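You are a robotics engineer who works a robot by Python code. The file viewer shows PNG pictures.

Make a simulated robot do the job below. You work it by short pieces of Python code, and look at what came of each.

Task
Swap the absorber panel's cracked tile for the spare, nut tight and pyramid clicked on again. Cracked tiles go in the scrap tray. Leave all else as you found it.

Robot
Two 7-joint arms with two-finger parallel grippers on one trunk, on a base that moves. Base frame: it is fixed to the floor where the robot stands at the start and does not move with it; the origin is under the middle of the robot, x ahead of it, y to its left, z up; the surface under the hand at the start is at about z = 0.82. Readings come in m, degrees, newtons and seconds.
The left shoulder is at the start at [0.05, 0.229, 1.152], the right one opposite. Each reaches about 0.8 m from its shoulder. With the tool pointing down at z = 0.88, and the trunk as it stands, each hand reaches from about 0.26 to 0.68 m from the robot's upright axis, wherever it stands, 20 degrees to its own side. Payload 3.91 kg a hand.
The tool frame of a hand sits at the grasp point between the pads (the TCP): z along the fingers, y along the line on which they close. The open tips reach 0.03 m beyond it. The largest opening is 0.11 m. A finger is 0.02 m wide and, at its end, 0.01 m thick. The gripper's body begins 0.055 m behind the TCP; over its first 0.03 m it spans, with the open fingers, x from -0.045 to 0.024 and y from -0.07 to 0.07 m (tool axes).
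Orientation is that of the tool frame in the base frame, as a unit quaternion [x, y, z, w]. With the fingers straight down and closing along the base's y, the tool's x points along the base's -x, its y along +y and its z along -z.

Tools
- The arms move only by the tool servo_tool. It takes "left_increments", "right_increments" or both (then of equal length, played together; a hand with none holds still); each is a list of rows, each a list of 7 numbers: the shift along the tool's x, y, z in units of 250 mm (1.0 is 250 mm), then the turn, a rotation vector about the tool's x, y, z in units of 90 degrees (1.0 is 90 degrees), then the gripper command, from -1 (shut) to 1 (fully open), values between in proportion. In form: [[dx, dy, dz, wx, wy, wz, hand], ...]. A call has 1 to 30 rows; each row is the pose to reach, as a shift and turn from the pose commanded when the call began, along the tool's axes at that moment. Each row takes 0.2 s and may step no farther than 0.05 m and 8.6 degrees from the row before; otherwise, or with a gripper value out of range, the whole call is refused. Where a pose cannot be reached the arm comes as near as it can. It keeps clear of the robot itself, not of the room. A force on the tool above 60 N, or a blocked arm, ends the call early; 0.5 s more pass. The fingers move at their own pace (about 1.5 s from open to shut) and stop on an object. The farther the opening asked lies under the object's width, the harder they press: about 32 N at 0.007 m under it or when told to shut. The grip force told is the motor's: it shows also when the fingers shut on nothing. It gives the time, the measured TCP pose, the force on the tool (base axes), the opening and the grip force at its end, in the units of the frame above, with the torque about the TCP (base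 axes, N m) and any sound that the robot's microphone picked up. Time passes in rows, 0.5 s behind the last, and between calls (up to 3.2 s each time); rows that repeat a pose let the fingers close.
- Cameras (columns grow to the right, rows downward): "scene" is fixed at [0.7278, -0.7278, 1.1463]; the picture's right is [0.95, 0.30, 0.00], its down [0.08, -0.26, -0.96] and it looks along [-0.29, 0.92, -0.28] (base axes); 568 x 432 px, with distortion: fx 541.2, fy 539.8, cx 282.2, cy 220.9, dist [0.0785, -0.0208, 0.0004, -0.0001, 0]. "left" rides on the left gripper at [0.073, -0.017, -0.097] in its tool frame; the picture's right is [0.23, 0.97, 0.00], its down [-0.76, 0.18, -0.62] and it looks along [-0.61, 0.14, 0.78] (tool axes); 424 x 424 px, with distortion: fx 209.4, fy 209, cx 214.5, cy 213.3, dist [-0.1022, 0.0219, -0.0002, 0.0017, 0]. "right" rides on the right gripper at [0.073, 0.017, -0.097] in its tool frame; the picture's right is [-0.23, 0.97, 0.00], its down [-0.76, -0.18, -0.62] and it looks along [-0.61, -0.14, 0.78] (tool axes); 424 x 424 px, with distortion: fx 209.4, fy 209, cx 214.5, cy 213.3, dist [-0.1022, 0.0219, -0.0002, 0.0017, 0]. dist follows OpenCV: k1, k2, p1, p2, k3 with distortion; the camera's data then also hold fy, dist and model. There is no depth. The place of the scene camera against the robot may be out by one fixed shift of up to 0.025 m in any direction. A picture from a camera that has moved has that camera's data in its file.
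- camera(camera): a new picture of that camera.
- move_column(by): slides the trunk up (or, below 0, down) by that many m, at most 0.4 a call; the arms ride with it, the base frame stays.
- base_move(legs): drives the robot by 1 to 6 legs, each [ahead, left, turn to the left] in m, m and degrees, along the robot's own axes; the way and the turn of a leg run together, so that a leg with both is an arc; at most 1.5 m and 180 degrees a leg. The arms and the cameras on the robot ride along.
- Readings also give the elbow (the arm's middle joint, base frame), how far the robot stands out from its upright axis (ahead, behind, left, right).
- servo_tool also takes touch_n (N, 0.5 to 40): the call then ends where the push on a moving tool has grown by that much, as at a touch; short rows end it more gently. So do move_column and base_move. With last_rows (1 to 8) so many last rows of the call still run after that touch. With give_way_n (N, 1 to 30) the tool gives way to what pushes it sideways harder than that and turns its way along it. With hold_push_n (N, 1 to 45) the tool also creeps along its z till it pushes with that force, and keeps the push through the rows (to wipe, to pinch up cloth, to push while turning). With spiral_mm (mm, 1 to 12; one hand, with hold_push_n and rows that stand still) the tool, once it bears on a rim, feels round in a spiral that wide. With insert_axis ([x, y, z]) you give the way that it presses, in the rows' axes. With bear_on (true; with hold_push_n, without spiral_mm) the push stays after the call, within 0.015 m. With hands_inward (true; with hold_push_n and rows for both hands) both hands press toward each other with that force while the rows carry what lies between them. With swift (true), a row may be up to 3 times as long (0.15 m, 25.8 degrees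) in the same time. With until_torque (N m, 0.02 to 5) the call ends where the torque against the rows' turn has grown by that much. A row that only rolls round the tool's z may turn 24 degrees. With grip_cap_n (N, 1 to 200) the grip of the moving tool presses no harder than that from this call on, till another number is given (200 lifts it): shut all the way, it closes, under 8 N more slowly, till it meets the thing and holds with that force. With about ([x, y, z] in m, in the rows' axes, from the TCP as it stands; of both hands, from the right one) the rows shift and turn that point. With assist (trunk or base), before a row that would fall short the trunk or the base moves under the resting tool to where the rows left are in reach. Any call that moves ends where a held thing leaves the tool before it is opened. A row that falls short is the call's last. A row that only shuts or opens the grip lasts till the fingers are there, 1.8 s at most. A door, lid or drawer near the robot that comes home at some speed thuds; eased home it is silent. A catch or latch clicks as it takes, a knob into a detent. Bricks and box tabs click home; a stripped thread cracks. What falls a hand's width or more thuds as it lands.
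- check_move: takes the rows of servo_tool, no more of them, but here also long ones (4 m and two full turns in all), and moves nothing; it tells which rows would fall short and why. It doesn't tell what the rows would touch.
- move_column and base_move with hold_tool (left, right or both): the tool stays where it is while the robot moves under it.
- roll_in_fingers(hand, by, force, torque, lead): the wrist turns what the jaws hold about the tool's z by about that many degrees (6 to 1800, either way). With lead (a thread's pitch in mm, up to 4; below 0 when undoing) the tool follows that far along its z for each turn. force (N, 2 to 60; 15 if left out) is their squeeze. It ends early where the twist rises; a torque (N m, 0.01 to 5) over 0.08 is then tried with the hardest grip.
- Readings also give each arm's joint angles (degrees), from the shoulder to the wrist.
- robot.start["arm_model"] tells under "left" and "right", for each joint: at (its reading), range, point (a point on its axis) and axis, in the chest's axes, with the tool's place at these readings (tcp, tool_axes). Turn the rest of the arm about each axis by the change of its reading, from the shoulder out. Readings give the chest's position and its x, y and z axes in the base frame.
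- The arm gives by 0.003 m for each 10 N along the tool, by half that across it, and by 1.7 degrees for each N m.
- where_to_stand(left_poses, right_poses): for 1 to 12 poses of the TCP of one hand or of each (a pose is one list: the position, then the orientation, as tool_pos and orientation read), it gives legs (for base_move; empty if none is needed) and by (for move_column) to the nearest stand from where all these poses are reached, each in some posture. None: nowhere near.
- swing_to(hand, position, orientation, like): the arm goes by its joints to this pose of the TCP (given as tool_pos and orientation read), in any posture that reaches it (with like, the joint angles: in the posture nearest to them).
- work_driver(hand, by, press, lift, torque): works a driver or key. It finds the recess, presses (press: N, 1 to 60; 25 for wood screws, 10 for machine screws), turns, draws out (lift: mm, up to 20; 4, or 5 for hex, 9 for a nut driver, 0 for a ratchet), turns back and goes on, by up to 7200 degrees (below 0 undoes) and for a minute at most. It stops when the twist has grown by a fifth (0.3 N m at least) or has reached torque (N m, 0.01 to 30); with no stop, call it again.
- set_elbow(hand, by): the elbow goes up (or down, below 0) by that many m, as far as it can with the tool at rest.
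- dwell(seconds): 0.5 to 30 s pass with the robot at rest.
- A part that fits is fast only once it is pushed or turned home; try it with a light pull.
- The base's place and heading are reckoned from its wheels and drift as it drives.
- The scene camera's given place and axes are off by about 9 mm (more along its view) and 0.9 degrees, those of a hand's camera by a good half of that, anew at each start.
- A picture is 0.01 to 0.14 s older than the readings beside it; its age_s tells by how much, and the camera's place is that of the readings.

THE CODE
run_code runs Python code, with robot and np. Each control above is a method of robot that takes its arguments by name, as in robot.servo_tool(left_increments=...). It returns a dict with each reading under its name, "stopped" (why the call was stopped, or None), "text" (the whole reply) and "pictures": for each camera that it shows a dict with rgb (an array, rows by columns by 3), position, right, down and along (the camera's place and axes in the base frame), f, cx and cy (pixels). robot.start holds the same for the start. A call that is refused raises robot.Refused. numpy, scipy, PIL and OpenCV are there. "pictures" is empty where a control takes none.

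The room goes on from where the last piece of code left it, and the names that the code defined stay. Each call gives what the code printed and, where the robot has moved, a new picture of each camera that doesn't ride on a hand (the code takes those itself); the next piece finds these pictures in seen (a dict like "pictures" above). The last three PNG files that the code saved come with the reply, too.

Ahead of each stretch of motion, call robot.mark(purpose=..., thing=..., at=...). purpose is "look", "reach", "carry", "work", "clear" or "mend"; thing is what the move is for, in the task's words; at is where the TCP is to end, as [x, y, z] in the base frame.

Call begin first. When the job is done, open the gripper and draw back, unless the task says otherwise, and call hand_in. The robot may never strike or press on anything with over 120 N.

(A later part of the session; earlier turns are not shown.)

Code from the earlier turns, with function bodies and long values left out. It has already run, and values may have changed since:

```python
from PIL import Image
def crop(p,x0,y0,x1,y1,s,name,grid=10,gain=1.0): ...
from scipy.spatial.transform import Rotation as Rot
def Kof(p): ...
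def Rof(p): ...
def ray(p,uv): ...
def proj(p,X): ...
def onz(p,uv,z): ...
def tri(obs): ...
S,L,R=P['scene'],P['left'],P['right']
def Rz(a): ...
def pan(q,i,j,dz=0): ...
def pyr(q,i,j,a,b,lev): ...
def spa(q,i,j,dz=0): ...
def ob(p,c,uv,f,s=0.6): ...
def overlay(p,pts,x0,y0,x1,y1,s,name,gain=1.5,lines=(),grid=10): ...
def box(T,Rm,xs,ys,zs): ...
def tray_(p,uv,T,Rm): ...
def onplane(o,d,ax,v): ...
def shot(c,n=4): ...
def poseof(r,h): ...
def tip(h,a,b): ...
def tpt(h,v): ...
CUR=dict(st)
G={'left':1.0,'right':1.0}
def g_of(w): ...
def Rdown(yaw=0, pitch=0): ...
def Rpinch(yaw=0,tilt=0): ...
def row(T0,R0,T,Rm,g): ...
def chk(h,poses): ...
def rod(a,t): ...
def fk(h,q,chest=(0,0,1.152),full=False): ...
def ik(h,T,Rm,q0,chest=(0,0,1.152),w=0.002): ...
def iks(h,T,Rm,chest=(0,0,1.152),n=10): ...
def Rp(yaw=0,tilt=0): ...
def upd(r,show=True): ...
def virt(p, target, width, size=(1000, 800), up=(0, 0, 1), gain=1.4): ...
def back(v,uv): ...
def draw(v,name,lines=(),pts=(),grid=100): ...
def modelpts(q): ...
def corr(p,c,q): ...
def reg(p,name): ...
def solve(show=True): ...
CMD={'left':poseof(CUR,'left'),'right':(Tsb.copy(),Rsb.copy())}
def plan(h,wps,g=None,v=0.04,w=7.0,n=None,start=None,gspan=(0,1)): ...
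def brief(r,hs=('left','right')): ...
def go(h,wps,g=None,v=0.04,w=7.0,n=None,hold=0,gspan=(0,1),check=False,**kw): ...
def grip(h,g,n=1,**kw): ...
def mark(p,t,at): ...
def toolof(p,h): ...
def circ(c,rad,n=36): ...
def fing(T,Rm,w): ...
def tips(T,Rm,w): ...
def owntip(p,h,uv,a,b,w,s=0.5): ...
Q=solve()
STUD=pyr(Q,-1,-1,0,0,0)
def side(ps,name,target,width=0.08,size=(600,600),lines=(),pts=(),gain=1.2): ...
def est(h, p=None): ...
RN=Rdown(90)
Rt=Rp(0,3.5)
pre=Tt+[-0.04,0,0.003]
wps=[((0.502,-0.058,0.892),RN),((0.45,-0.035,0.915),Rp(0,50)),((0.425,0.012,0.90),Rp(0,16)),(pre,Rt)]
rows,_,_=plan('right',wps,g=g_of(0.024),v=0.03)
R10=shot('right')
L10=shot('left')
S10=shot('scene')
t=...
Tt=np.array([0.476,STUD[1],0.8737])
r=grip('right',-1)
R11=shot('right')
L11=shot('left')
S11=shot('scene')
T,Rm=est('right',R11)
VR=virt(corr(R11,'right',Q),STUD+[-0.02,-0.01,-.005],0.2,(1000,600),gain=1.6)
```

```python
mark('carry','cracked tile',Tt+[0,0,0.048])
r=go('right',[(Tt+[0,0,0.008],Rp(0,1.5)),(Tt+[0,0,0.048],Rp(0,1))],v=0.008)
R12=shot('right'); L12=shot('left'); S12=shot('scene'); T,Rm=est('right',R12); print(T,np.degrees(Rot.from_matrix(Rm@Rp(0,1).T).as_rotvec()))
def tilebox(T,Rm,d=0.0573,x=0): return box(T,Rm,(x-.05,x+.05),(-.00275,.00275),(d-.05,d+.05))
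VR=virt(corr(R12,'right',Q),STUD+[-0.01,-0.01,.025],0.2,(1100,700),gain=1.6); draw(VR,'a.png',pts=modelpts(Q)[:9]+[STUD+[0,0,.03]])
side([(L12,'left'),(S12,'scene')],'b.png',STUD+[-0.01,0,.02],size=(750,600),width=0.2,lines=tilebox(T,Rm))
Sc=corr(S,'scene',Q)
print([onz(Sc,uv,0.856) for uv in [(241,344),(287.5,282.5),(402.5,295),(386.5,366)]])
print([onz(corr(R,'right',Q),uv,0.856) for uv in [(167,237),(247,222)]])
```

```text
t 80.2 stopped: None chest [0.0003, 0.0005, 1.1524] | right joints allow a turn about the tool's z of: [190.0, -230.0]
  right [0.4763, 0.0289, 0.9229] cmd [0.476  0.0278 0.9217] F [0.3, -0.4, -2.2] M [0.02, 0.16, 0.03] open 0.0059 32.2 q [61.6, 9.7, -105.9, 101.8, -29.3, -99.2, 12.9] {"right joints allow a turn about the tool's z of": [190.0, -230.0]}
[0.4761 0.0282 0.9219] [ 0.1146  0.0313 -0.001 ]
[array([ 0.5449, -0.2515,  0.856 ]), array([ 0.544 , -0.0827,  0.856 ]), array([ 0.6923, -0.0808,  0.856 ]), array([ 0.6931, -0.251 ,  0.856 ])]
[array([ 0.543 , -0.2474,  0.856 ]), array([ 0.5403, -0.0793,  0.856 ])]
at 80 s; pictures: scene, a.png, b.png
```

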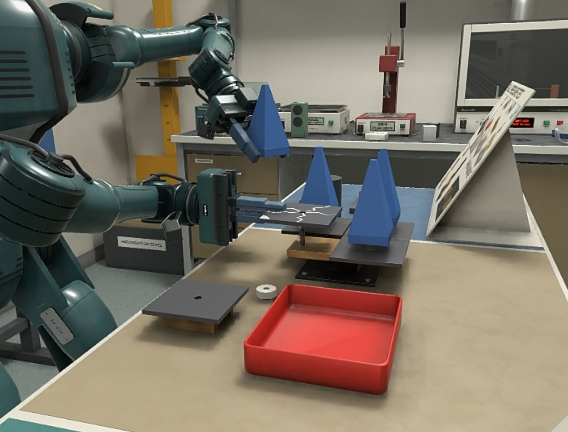

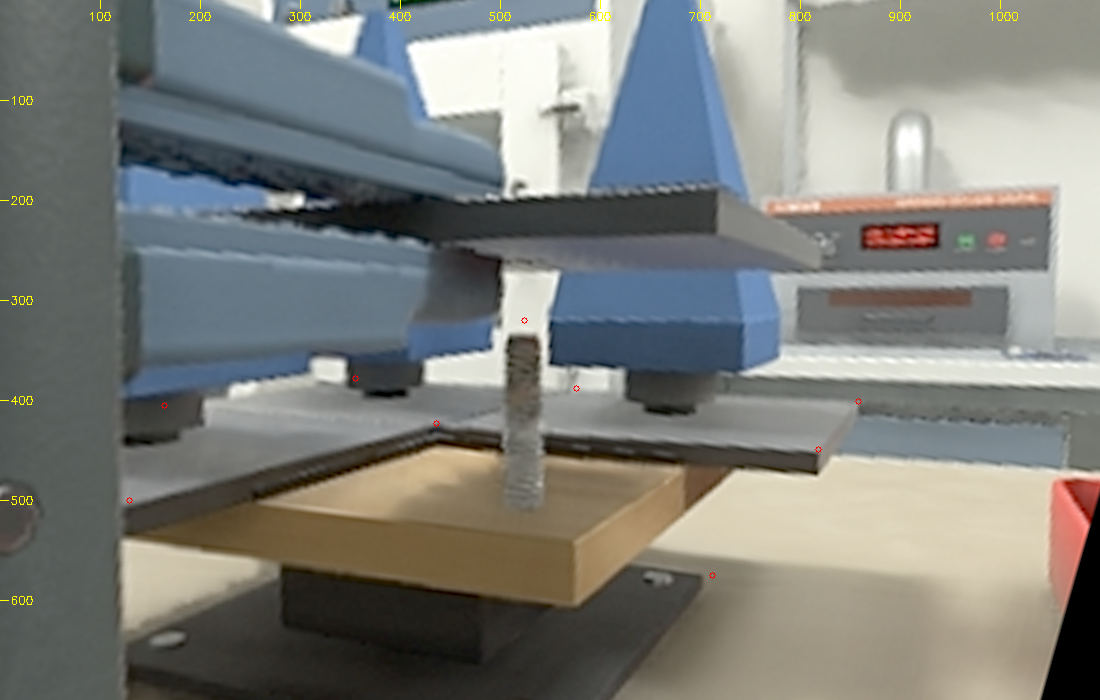

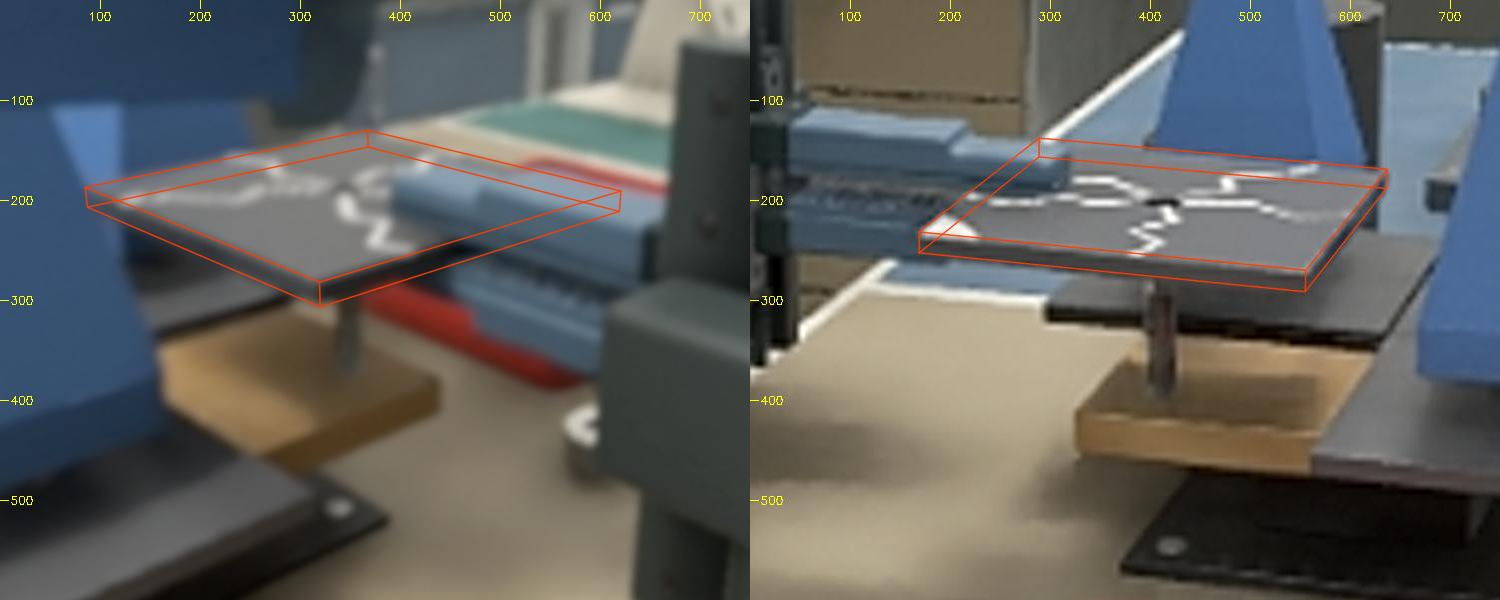

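```python
TY=-0.166; F=np.array([0.681,TY,0.8235]); R27=Rp(0,27)
Tf=F-0.1073*R27[:,2]-0.00275*R27[:,1]; print(Tf)
wps=[((0.48,-0.075,0.935),Rp(0,10)),((0.55,-0.16,0.935),Rp(0,22)),(Tf+[-0.002,0,0.035],R27),(Tf+[0,0,0.008],R27)]
def release_poses(F):
    out=[]
    for ph,th,s,w in [(25,31,22,.016),(22.5,37,22,.024),(19.5,44,20,.032),(16.5,51,17,.038),(13,57,12,.04),(9.5,60,3,.04),(8,60,-7,.04)]:
        Rm=Rp(0,th); N=F+0.1*np.array([-np.cos(np.radians(ph)),0,np.sin(np.radians(ph))]); E=N+s/1000*Rm[:,2]
        out.append((E-0.03*Rm[:,2]-w/2*Rm[:,1],Rm,w,E))
    return out
rows,_,_=plan('right',wps,v=0.03)
t=robot.check_move(right_increments=rows+[row(*CMD['right'],a,b,-1) for a,b,_,_ in release_poses(F)])['text']; print(len(rows),t)
assert 'every row' in t
mark('carry','cracked tile',Tf)
r=go('right',wps,v=0.03)
assert r['stopped'] is None
r=go('right',[(Tf+[0,0,-0.002],R27)],v=0.003,touch_n=1.5)
R13=shot('right'); S13=shot('scene'); L13=shot('left'); T,Rm=est('right',R13); print(T)
side([(L13,'left'),(S13,'scene')],'b.png',[0.6,TY,0.85],size=(750,600),width=0.28)
draw(virt(corr(R13,'right',Q),[0.62,TY,0.84],0.24,(1000,700)),'a.png')
```

```text
[ 0.5866 -0.166   0.8747]
11 every row is in reach
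t 82.9 stopped: None chest [0.0003, 0.0004, 1.1521] | right joints allow a turn about the tool's z of: [250.0, -220.0]
  right [0.5866, -0.1652, 0.8819] cmd [ 0.5866 -0.166   0.8827] F [-0.8, -1.0, -2.6] M [0.01, 0.18, -0.02] open 0.0059 31.7 q [71.9, 40.6, -101.2, 102.0, 1.3, -60.4, 7.9] {"right joints allow a turn about the tool's z of": [250.0, -220.0]}
t 84.5 stopped: stopped in row 5 (right hand): the force on the tool changed by as much as was asked; the commanded pose now lies on the row's line, as far along as the tool got chest [0.0002, 0.0005, 1.1521] | right joints allow a turn about the tool's z of: [250.0, -220.0] | stopped in row 5 (right hand): the force on the tool changed by as much as was asked; the commanded pose now lies on the row's line, as far along as the tool got
  right [0.5862, -0.1671, 0.8747] cmd [ 0.5862 -0.1671  0.8747] F [0.1, -0.5, -1.6] M [-0.08, 0.04, -0.03] open 0.0059 32.4 q [71.1, 40.3, -101.2, 101.0, 0.5, -59.9, 8.3] {"right joints allow a turn about the tool's z of": [250.0, -220.0]}
[ 0.5865 -0.1665  0.875 ]
at 85 s; pictures: scene, b.png, a.png
```

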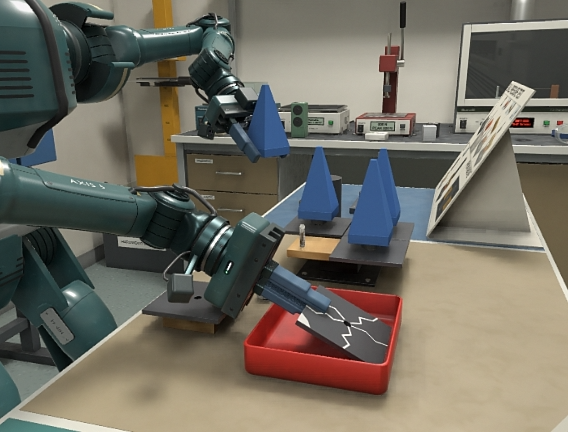

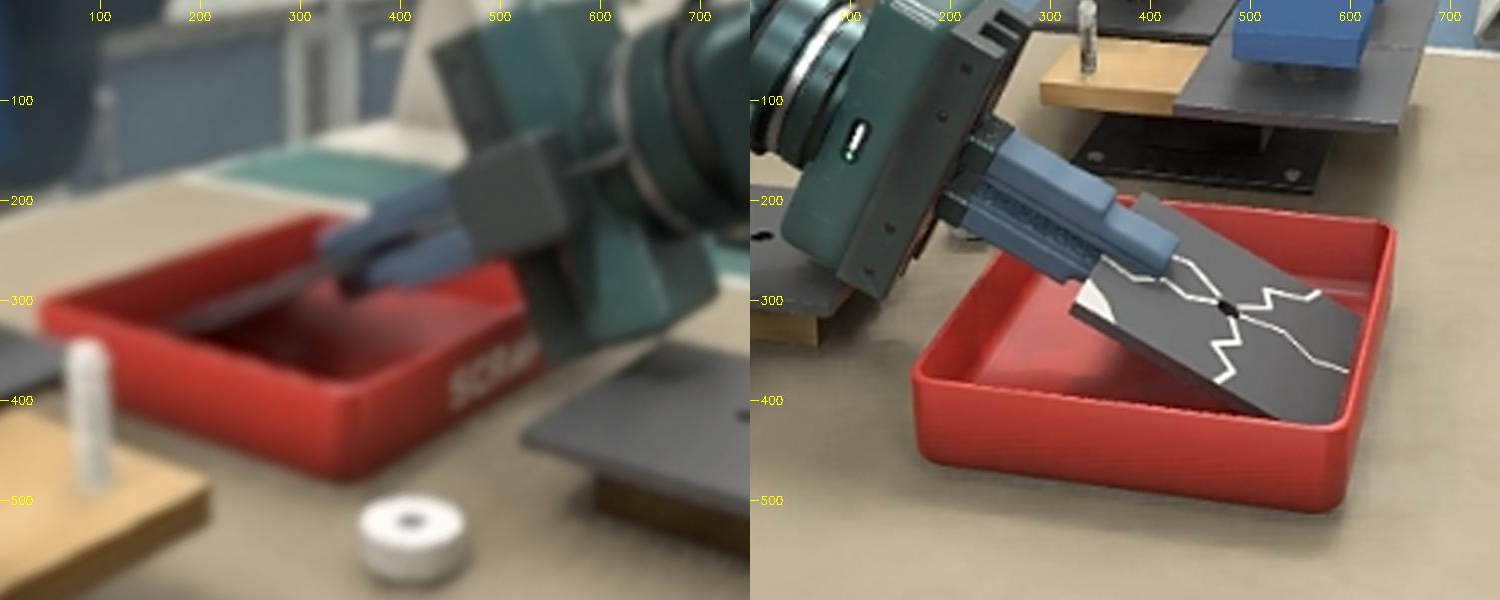

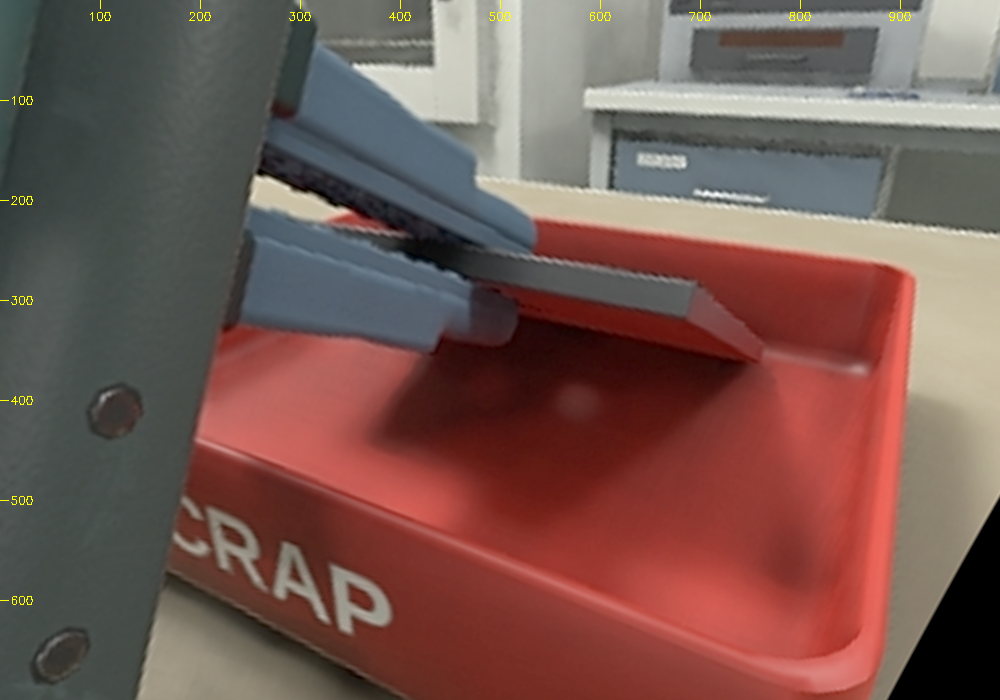

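```python
CMD['right']=(np.array([Tf[0],TY,0.8748]),R27)
rp=release_poses(F)
rows=[[0,0,0,0,0,0,g_of(0.014)]]+[row(*CMD['right'],a,b,g_of(min(w+0.004,0.04))) for a,b,w,_ in rp]
Te,Re=rp[-1][0],rp[-1][1]
rows+=[row(*CMD['right'],Te+d,Re,g_of(0.04)) for d in (np.array([-0.007,0,0.013]),np.array([-0.015,0,0.03]))]
mark('clear','cracked tile',Te+[-0.015,0,0.03])
r=robot.servo_tool(right_increments=rows); CUR.update(r); G['right']=g_of(0.04); CMD['right']=(Te+[-0.015,0,0.03],Re) if r['stopped'] is None else poseof(r,'right'); brief(r,('right',))
R14=shot('right'); S14=shot('scene'); T,Rm=est('right',R14); print(T,np.degrees(Rot.from_matrix(Rm@Re.T).as_rotvec()))
draw(virt(corr(R14,'right',Q),[0.6,TY,0.83],0.3,(1000,700)),'a.png')
draw(virt(corr(S14,'scene',Q),spa(Q,0,0),0.2,(1000,600)),'b.png',pts=modelpts(Q)[-5:])
```

```text
t 87.4 stopped: None chest [-0.0001, 0.0005, 1.1529] | right joints allow a turn about the tool's z of: [270.0, -160.0]
  right [0.5671, -0.1655, 0.9105] cmd [ 0.5658 -0.166   0.9095] F [-0.5, -0.2, 0.8] M [-0.01, -0.02, 0.01] open 0.04 0.1 q [86.7, 38.9, -99.6, 97.3, 57.7, -65.0, -22.3] {"right joints allow a turn about the tool's z of": [270.0, -160.0]}
[ 0.5665 -0.1659  0.9105] [ 0.0363 -0.0768  0.1775]
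at 87 s; pictures: scene, a.png, b.png
```

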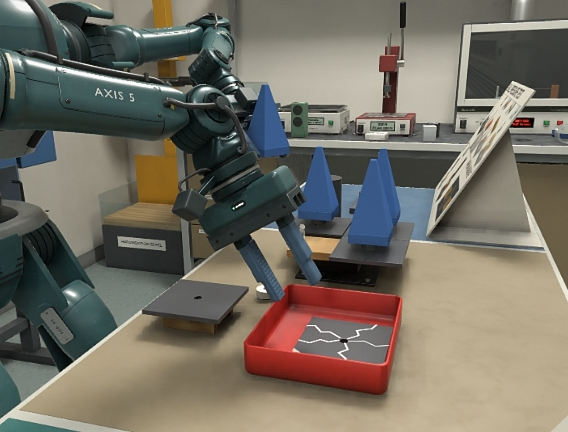

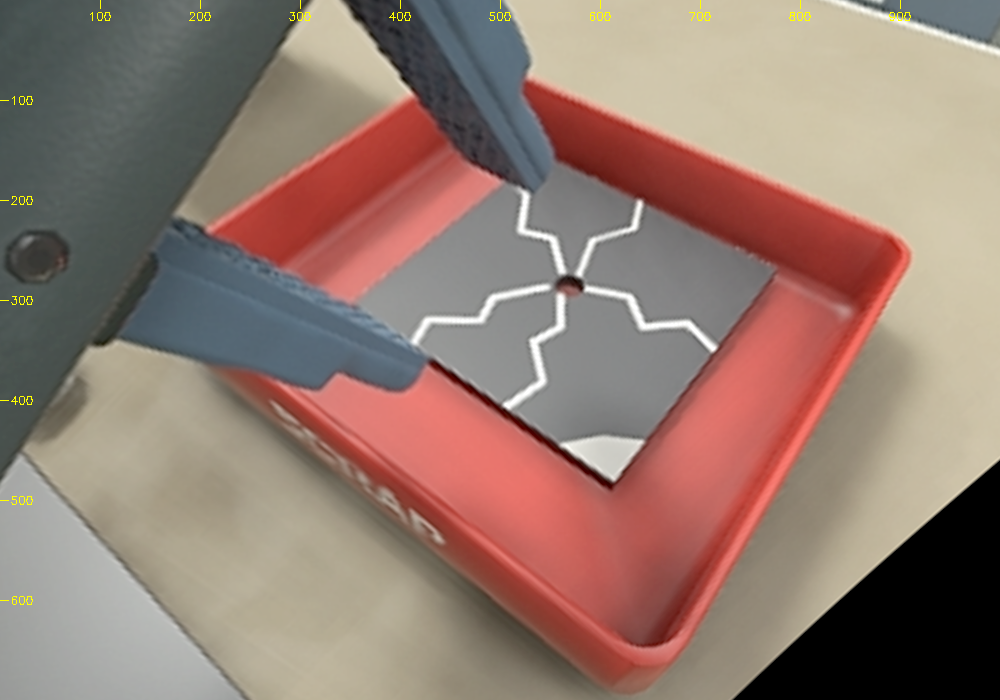

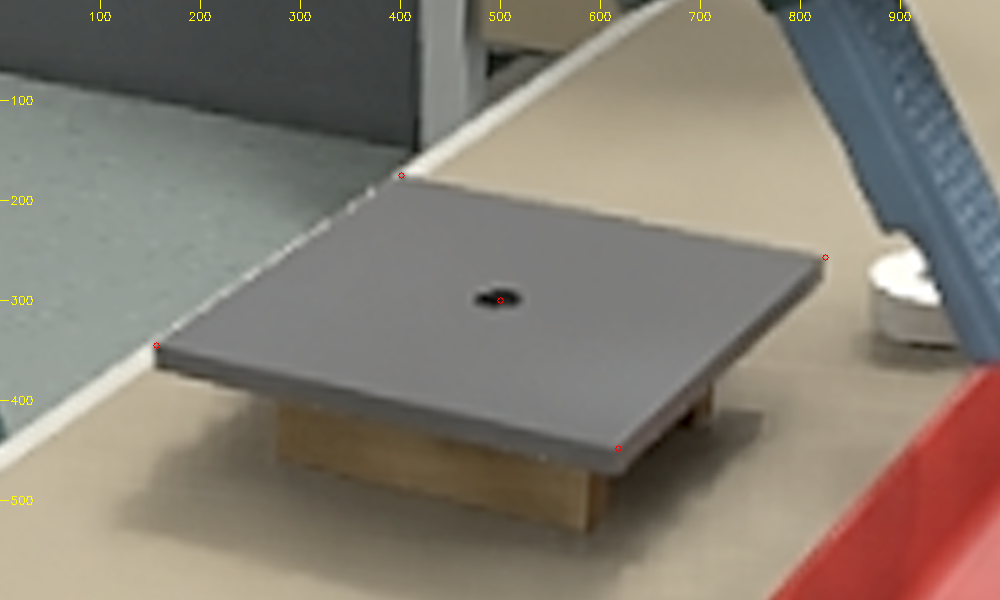

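```python
R0p=Rp(np.degrees(Q['syaw']),0); Ts=spa(Q,0,0,-0.0027)-0.0573*R0p[:,2]; print(Ts)
pre=Ts+[-0.036,0,0.001]
wps=[((0.48,-0.16,0.912),Rp(0,40)),((0.40,-0.15,0.897),Rp(0,16)),((0.353,Ts[1],0.875),Rp(0,4)),(pre,R0p)]
rows,_,_=plan('right',wps,g=g_of(0.015),v=0.03)
t=robot.check_move(right_increments=rows+[row(*CMD['right'],Ts,R0p,0),row(*CMD['right'],Ts+[0,0,.04],R0p,0),row(*CMD['right'],[0.45,-0.06,0.915],R0p,0),row(*CMD['right'],[0.476,0.028,0.915],R0p,0)])['text']; print(len(rows),t)
if 'every row' in t:
    mark('reach','spare tile',Ts)
    r=go('right',wps,g=g_of(0.015),v=0.03,gspan=(0,0.5))
    R15=shot('right'); S15=shot('scene'); T,Rm=est('right',R15); print(T,np.degrees(Rot.from_matrix(Rm@R0p.T).as_rotvec()))
    VR=virt(corr(R15,'right',Q),spa(Q,-0.7,0,-.005),0.18,(1200,700),gain=1.6); draw(VR,'a.png',pts=modelpts(Q)[-5:])
    draw(virt(corr(S15,'scene',Q),spa(Q,-1,0),0.25,(1000,600)),'b.png',pts=modelpts(Q)[-5:])
```

```text
[ 0.3872 -0.1464  0.8473]
10 every row is in reach
t 89.8 stopped: None chest [0.0001, 0.0006, 1.1523] | right joints allow a turn about the tool's z of: [160.0, -200.0]
  right [0.3519, -0.1454, 0.8489] cmd [ 0.3512 -0.1464  0.8483] F [-0.9, 0.7, 0.3] M [0.03, 0.01, -0.01] open 0.0151 0.1 q [43.0, 40.9, -115.9, 121.3, -60.5, -101.5, 20.4] {"right joints allow a turn about the tool's z of": [160.0, -200.0]}
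[ 0.3518 -0.146   0.8492] [ 0.2867 -0.0571 -0.1569]
at 90 s; pictures: scene, a.png, b.png
```

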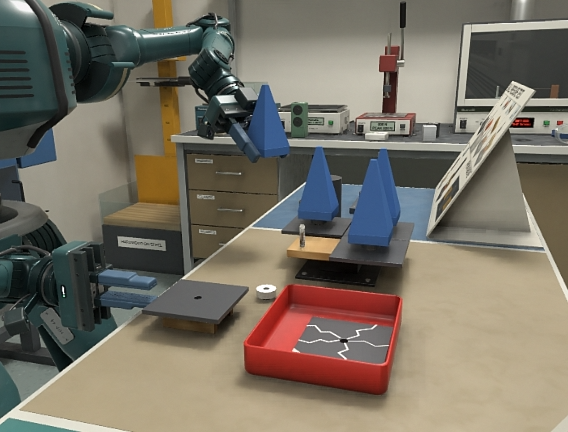

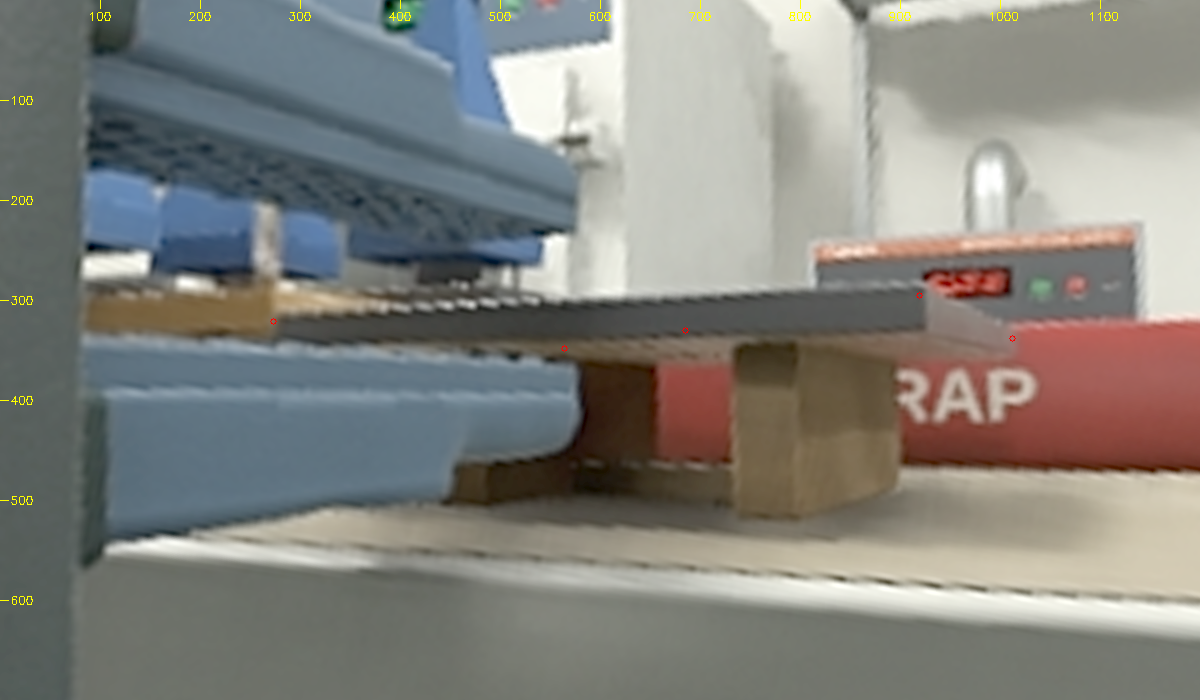

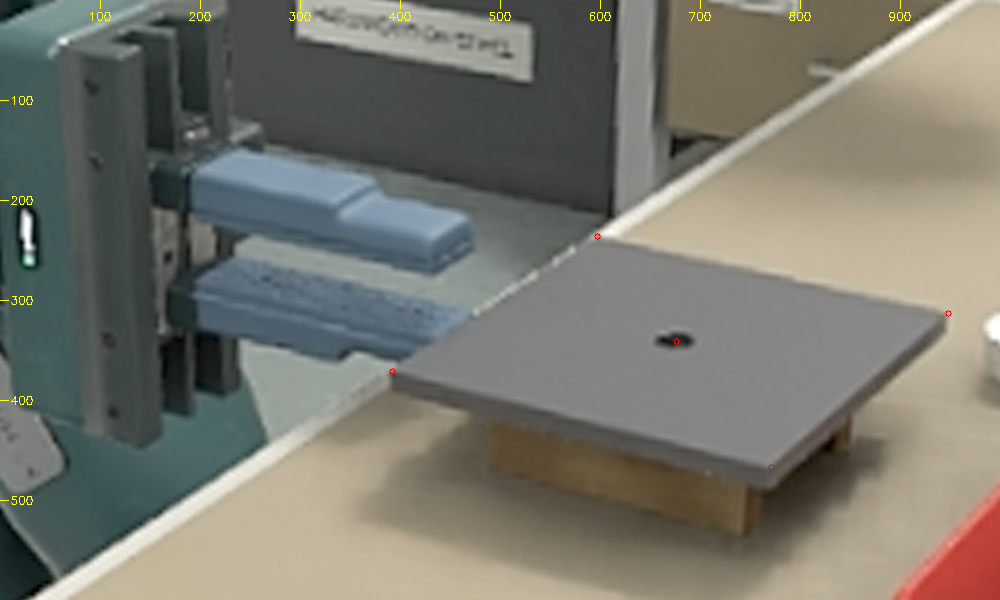

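```python
Tg=Ts+[-0.0003,-0.0002,-0.0003]
mark('reach','spare tile',Tg)
r=go('right',[(Tg+[-0.024,0,0],R0p),(Tg,R0p)],v=0.01)
assert r['stopped'] is None and np.linalg.norm(r['right_force'])<3
r=grip('right',-1)
R16=shot('right'); S16=shot('scene'); T,Rm=est('right',R16); print(T,np.degrees(Rot.from_matrix(Rm@R0p.T).as_rotvec()))
VR=virt(corr(R16,'right',Q),spa(Q,-0.7,0,-.005),0.18,(1200,700),gain=1.6); draw(VR,'a.png',pts=modelpts(Q)[-5:])
draw(virt(corr(S16,'scene',Q),spa(Q,-1,0),0.25,(1000,600)),'b.png',pts=modelpts(Q)[-5:])
```

```text
t 91.1 stopped: None chest [0.0001, 0.0005, 1.1528] | right joints allow a turn about the tool's z of: [160.0, -210.0]
  right [0.3874, -0.1462, 0.8474] cmd [ 0.3869 -0.1466  0.847 ] F [0.1, 1.1, 0.9] M [-0.01, -0.02, -0.01] open 0.0151 0.0 q [42.4, 41.8, -109.5, 117.8, -58.0, -94.4, 21.0] {"right joints allow a turn about the tool's z of": [160.0, -210.0]}
t 91.9 stopped: None chest [-0.0001, 0.0005, 1.1528] | right joints allow a turn about the tool's z of: [160.0, -210.0]
  right [0.3877, -0.1486, 0.8477] cmd [ 0.3869 -0.1466  0.847 ] F [0.8, 0.1, 2.1] M [-0.03, 0.04, 0.02] open 0.0062 31.9 q [42.5, 41.9, -109.4, 118.0, -58.0, -94.4, 20.8] {'right_mean force': [0.31, 0.17, 0.58], "right joints allow a turn about the tool's z of": [160.0, -210.0]}
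[ 0.3866 -0.1475  0.8481] [ 0.1719  0.0575 -0.1569]
at 92 s; pictures: scene, a.png, b.png
```

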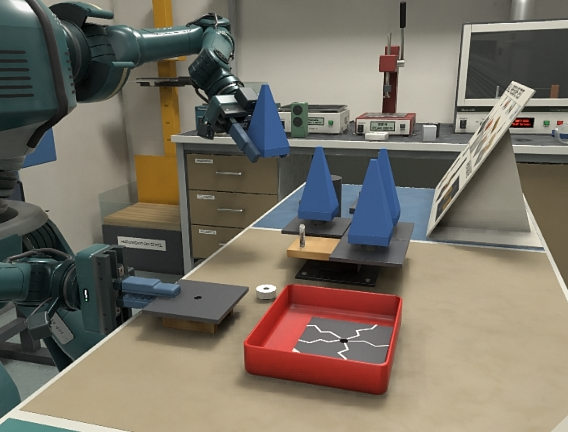

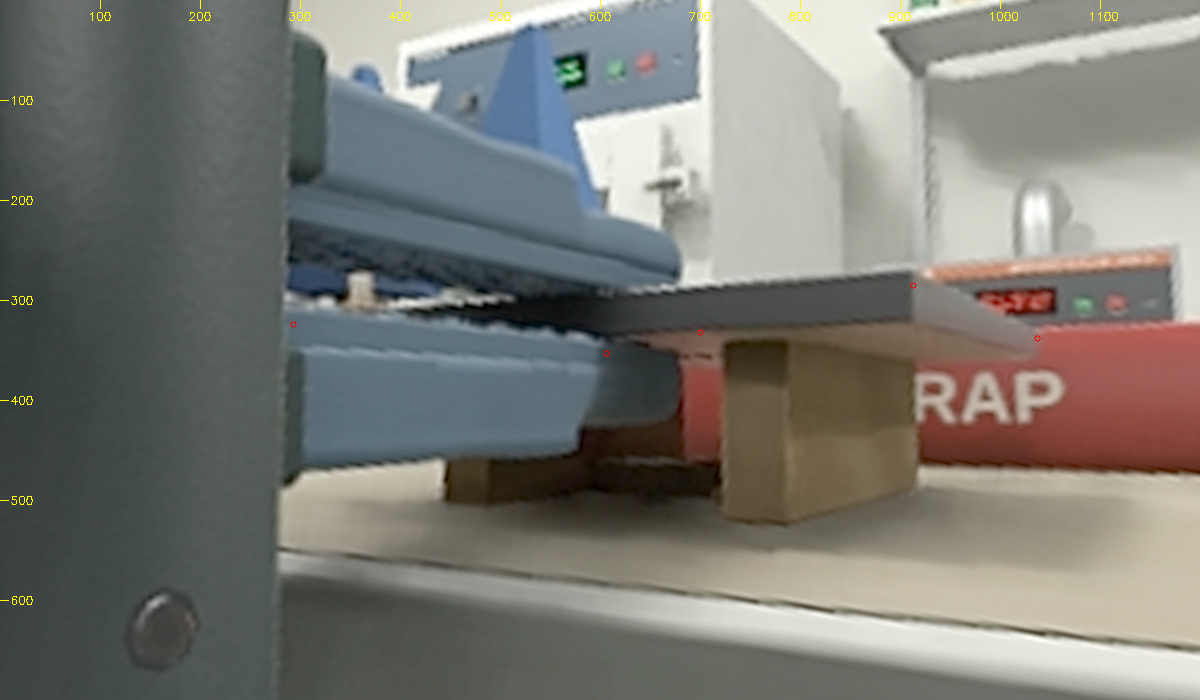

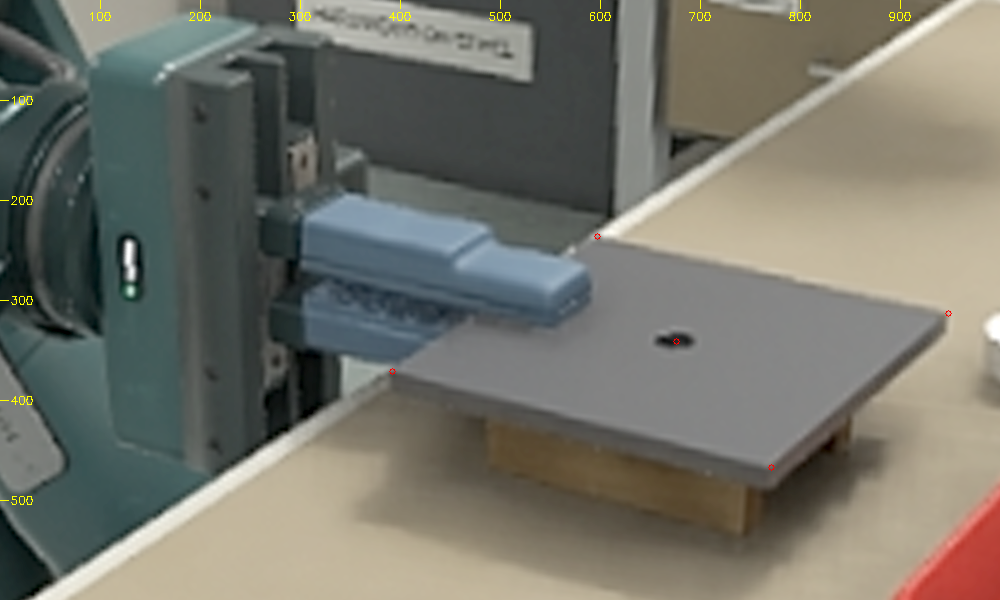

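```python
Th=Tt+[0,0,0.048]
mark('carry','spare tile',Tt)
r=go('right',[(Tg+[0,0,0.036],R0p),((0.425,-0.075,0.92),Rp(0,1)),(Th,Rp(0,1))],v=0.028,check=True)
R17=shot('right'); L17=shot('left'); S17=shot('scene'); T,Rm=est('right',R17); print(T,np.degrees(Rot.from_matrix(Rm@Rp(0,1).T).as_rotvec()))
def same(p,ref): 
    d=dict(ref); d['rgb']=p['rgb']; return d
def stack(ps,name,target,width,size,gain=1.4,**kw):
    ims=[]
    for p,c in ps:
        v=virt(corr(p,c,Q),target,width,size,gain=gain); draw(v,'tmp.bmp',**kw); ims.append(np.array(Image.open('tmp.bmp')))
    Image.fromarray(np.vstack(ims)).save(name); return v
VR=stack([(R12,'right'),(same(R17,R12),'right')],'a.png',STUD+[0,0,.035],0.16,(1280,420))
VL=stack([(L12,'left'),(same(L17,L12),'left')],'b.png',STUD+[0,0,.035],0.16,(1120,450),lines=tilebox(*est('right',R17)))
VS=stack([(S12,'scene'),(S17,'scene')],'c.png',STUD+[0,0,.035],0.16,(1120,450))
```

```text
t 94.4 stopped: None chest [0.0002, 0.0004, 1.1522] | right joints allow a turn about the tool's z of: [190.0, -230.0]
  right [0.4752, 0.0283, 0.9225] cmd [0.476  0.0278 0.9217] F [-0.5, 0.4, -3.7] M [-0.03, 0.21, -0.01] open 0.0062 31.6 q [51.4, 11.6, -95.5, 101.8, -38.7, -93.6, 4.3] {"right joints allow a turn about the tool's z of": [190.0, -230.0]}
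[0.4756 0.0275 0.9222] [ 0.1136 -0.0833 -0.1156]
at 94 s; pictures: scene, a.png, b.png, c.png
```

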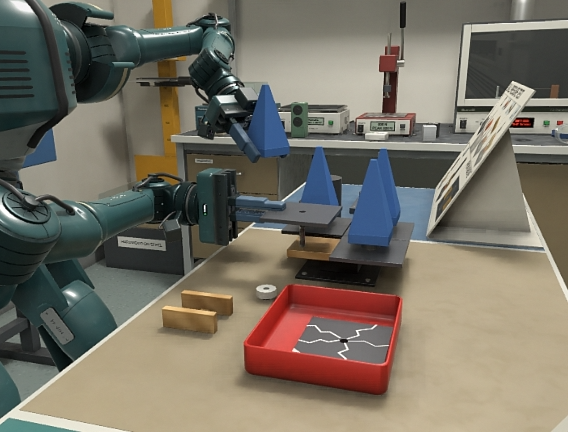

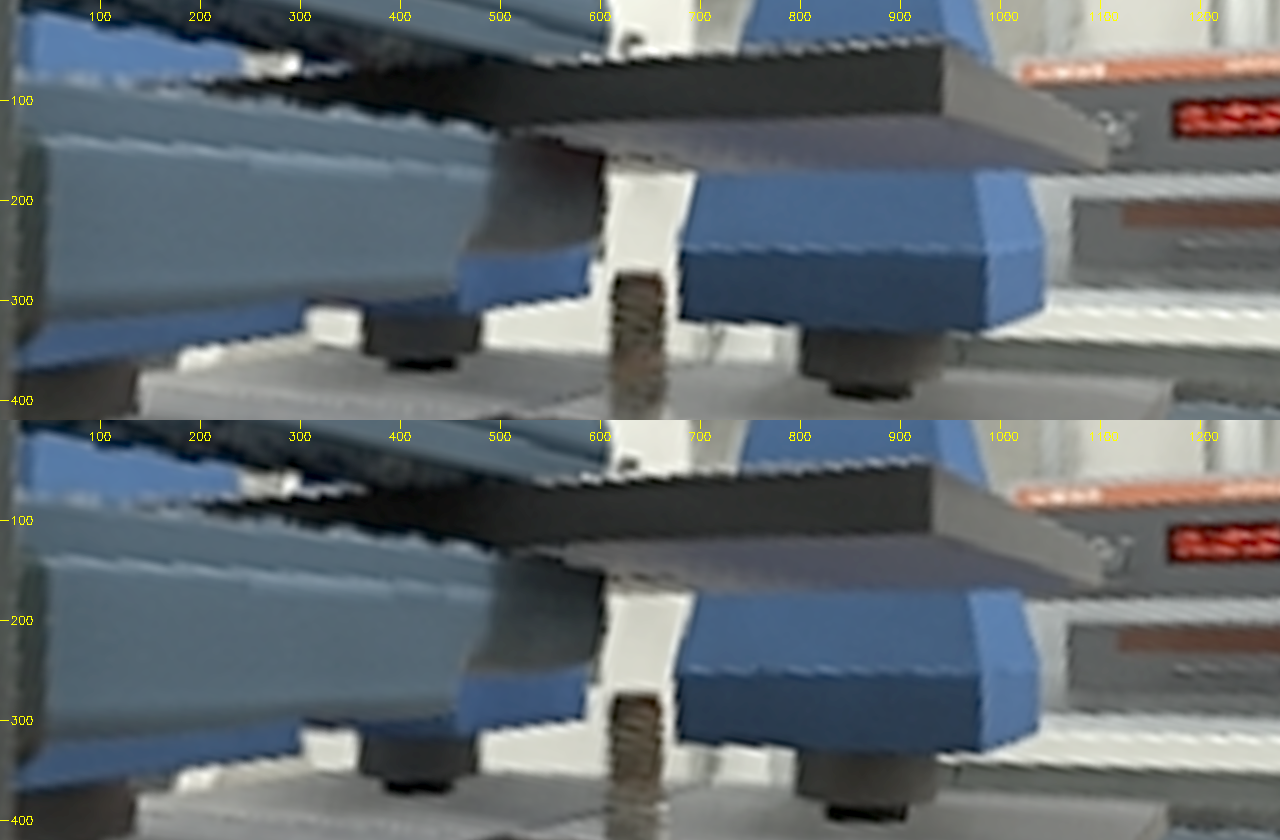

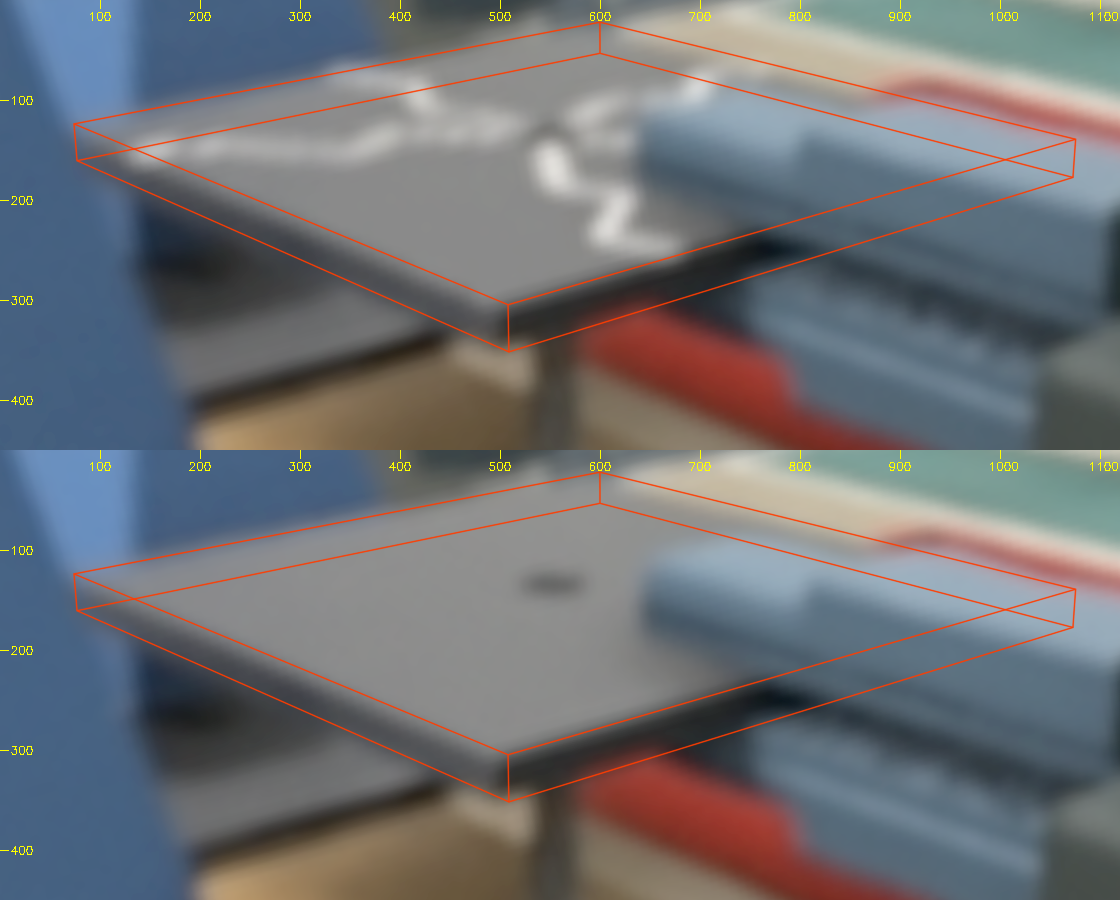

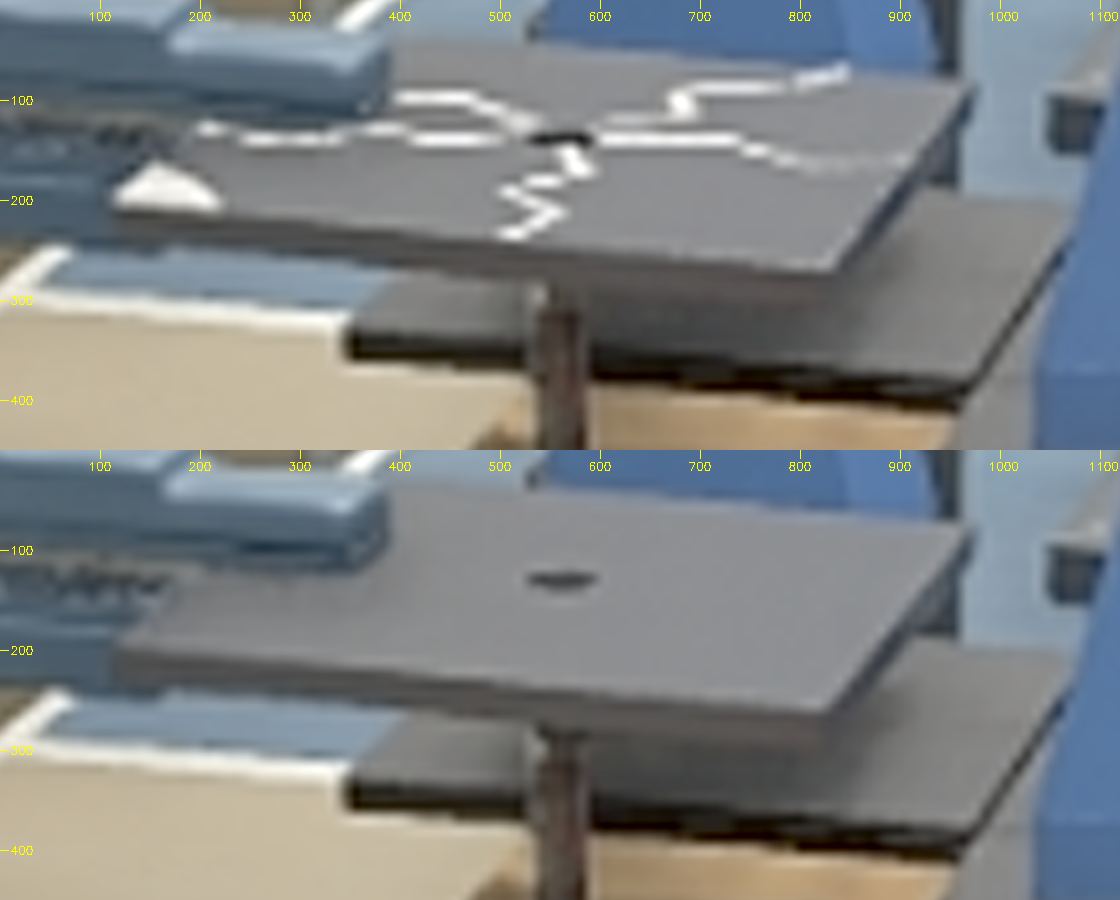

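```python
Tp=np.array([Tt[0],Tt[1]-0.0004,0.8735])
mark('carry','spare tile',Tp)
r=go('right',[(Tp+[0,0,0.038],Rp(0,1)),(Tp,Rp(0,1))],v=0.0045,touch_n=2.0)
R18=shot('right'); L18=shot('left'); S18=shot('scene'); T,Rm=est('right',R18); print(T,np.degrees(Rot.from_matrix(Rm@Rp(0,1).T).as_rotvec()))
VR=stack([(R18,'right')],'a.png',STUD+[0,0,0],0.18,(1280,520))
VL=stack([(L18,'left'),(S18,'scene')],'b.png',STUD+[0,0,0],0.2,(1120,480))
```

```text
t 97.5 stopped: stopped in row 12 (right hand): the force on the tool changed by as much as was asked; the commanded pose now lies on the row's line, as far along as the tool got chest [0.0001, 0.0005, 1.1521] | right joints allow a turn about the tool's z of: [180.0, -230.0] | stopped in row 12 (right hand): the force on the tool changed by as much as was asked; the commanded pose now lies on the row's line, as far along as the tool got
  right [0.475, 0.0271, 0.8767] cmd [0.475  0.0271 0.8767] F [0.0, 0.3, -2.3] M [0.03, 0.06, 0.02] open 0.0062 32.2 q [48.3, 10.5, -98.4, 94.7, -42.0, -91.3, 10.3] {"right joints allow a turn about the tool's z of": [180.0, -230.0]}
[0.4752 0.0271 0.8768] [ 0.2292 -0.3125 -0.002 ]
at 97 s; pictures: scene, a.png, b.png
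```

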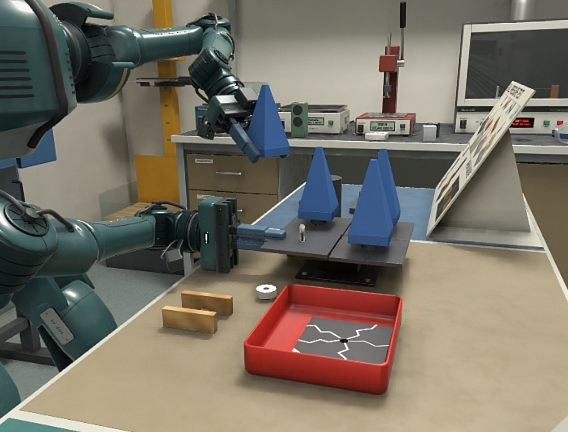

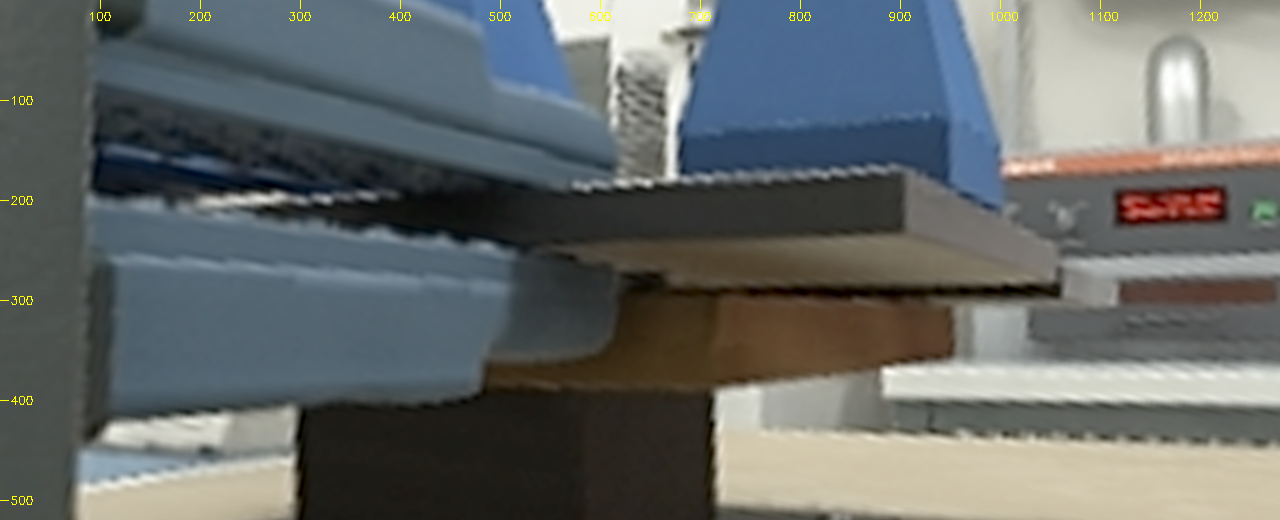

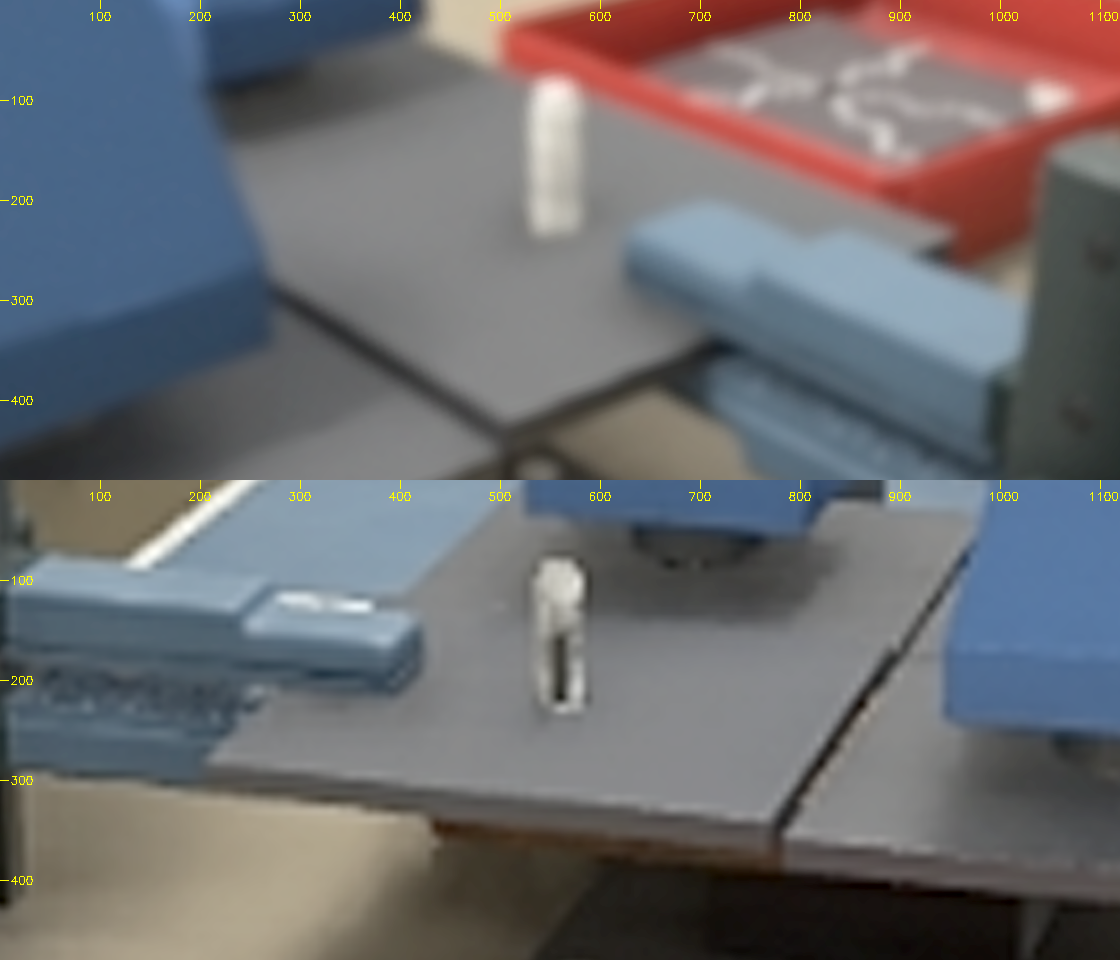

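```python
mark('clear','spare tile',[0.44,Tp[1],0.876])
r=go('right',[(np.array([0.4752,0.0271,0.8745]),Rp(0,1.5))],g=g_of(0.02),n=2,gspan=(0,0.3))
R19=shot('right'); L19=shot('left'); S19=shot('scene'); T,Rm=est('right',R19); print(T,np.degrees(Rot.from_matrix(Rm@Rp(0,1.5).T).as_rotvec()))
VR=stack([(R19,'right')],'a.png',STUD+[0,0,0],0.18,(1280,520))
VL=stack([(L19,'left'),(S19,'scene')],'b.png',STUD+[0,0,0],0.2,(1120,480))
VS=stack([(S19,'scene'),(L19,'left')],'c.png',[0.505,-0.058,0.83],0.08,(640,400),lines=[circ([0.505,-0.058,0.8203+.0145],.0143)])
```

```text
t 98.1 stopped: None chest [0.0, 0.0005, 1.1522] | right joints allow a turn about the tool's z of: [180.0, -230.0]
  right [0.4777, 0.0266, 0.8762] cmd [0.4752 0.0271 0.8745] F [0.0, 0.4, -1.4] M [-0.03, 0.05, 0.01] open 0.0201 0.0 q [48.3, 10.8, -98.1, 95.1, -41.1, -90.9, 9.8] {"right joints allow a turn about the tool's z of": [180.0, -230.0]}
[0.4765 0.0264 0.8754] [0.0015 0.2187 0.1146]
at 98 s; pictures: scene, a.png, b.png, c.png
```

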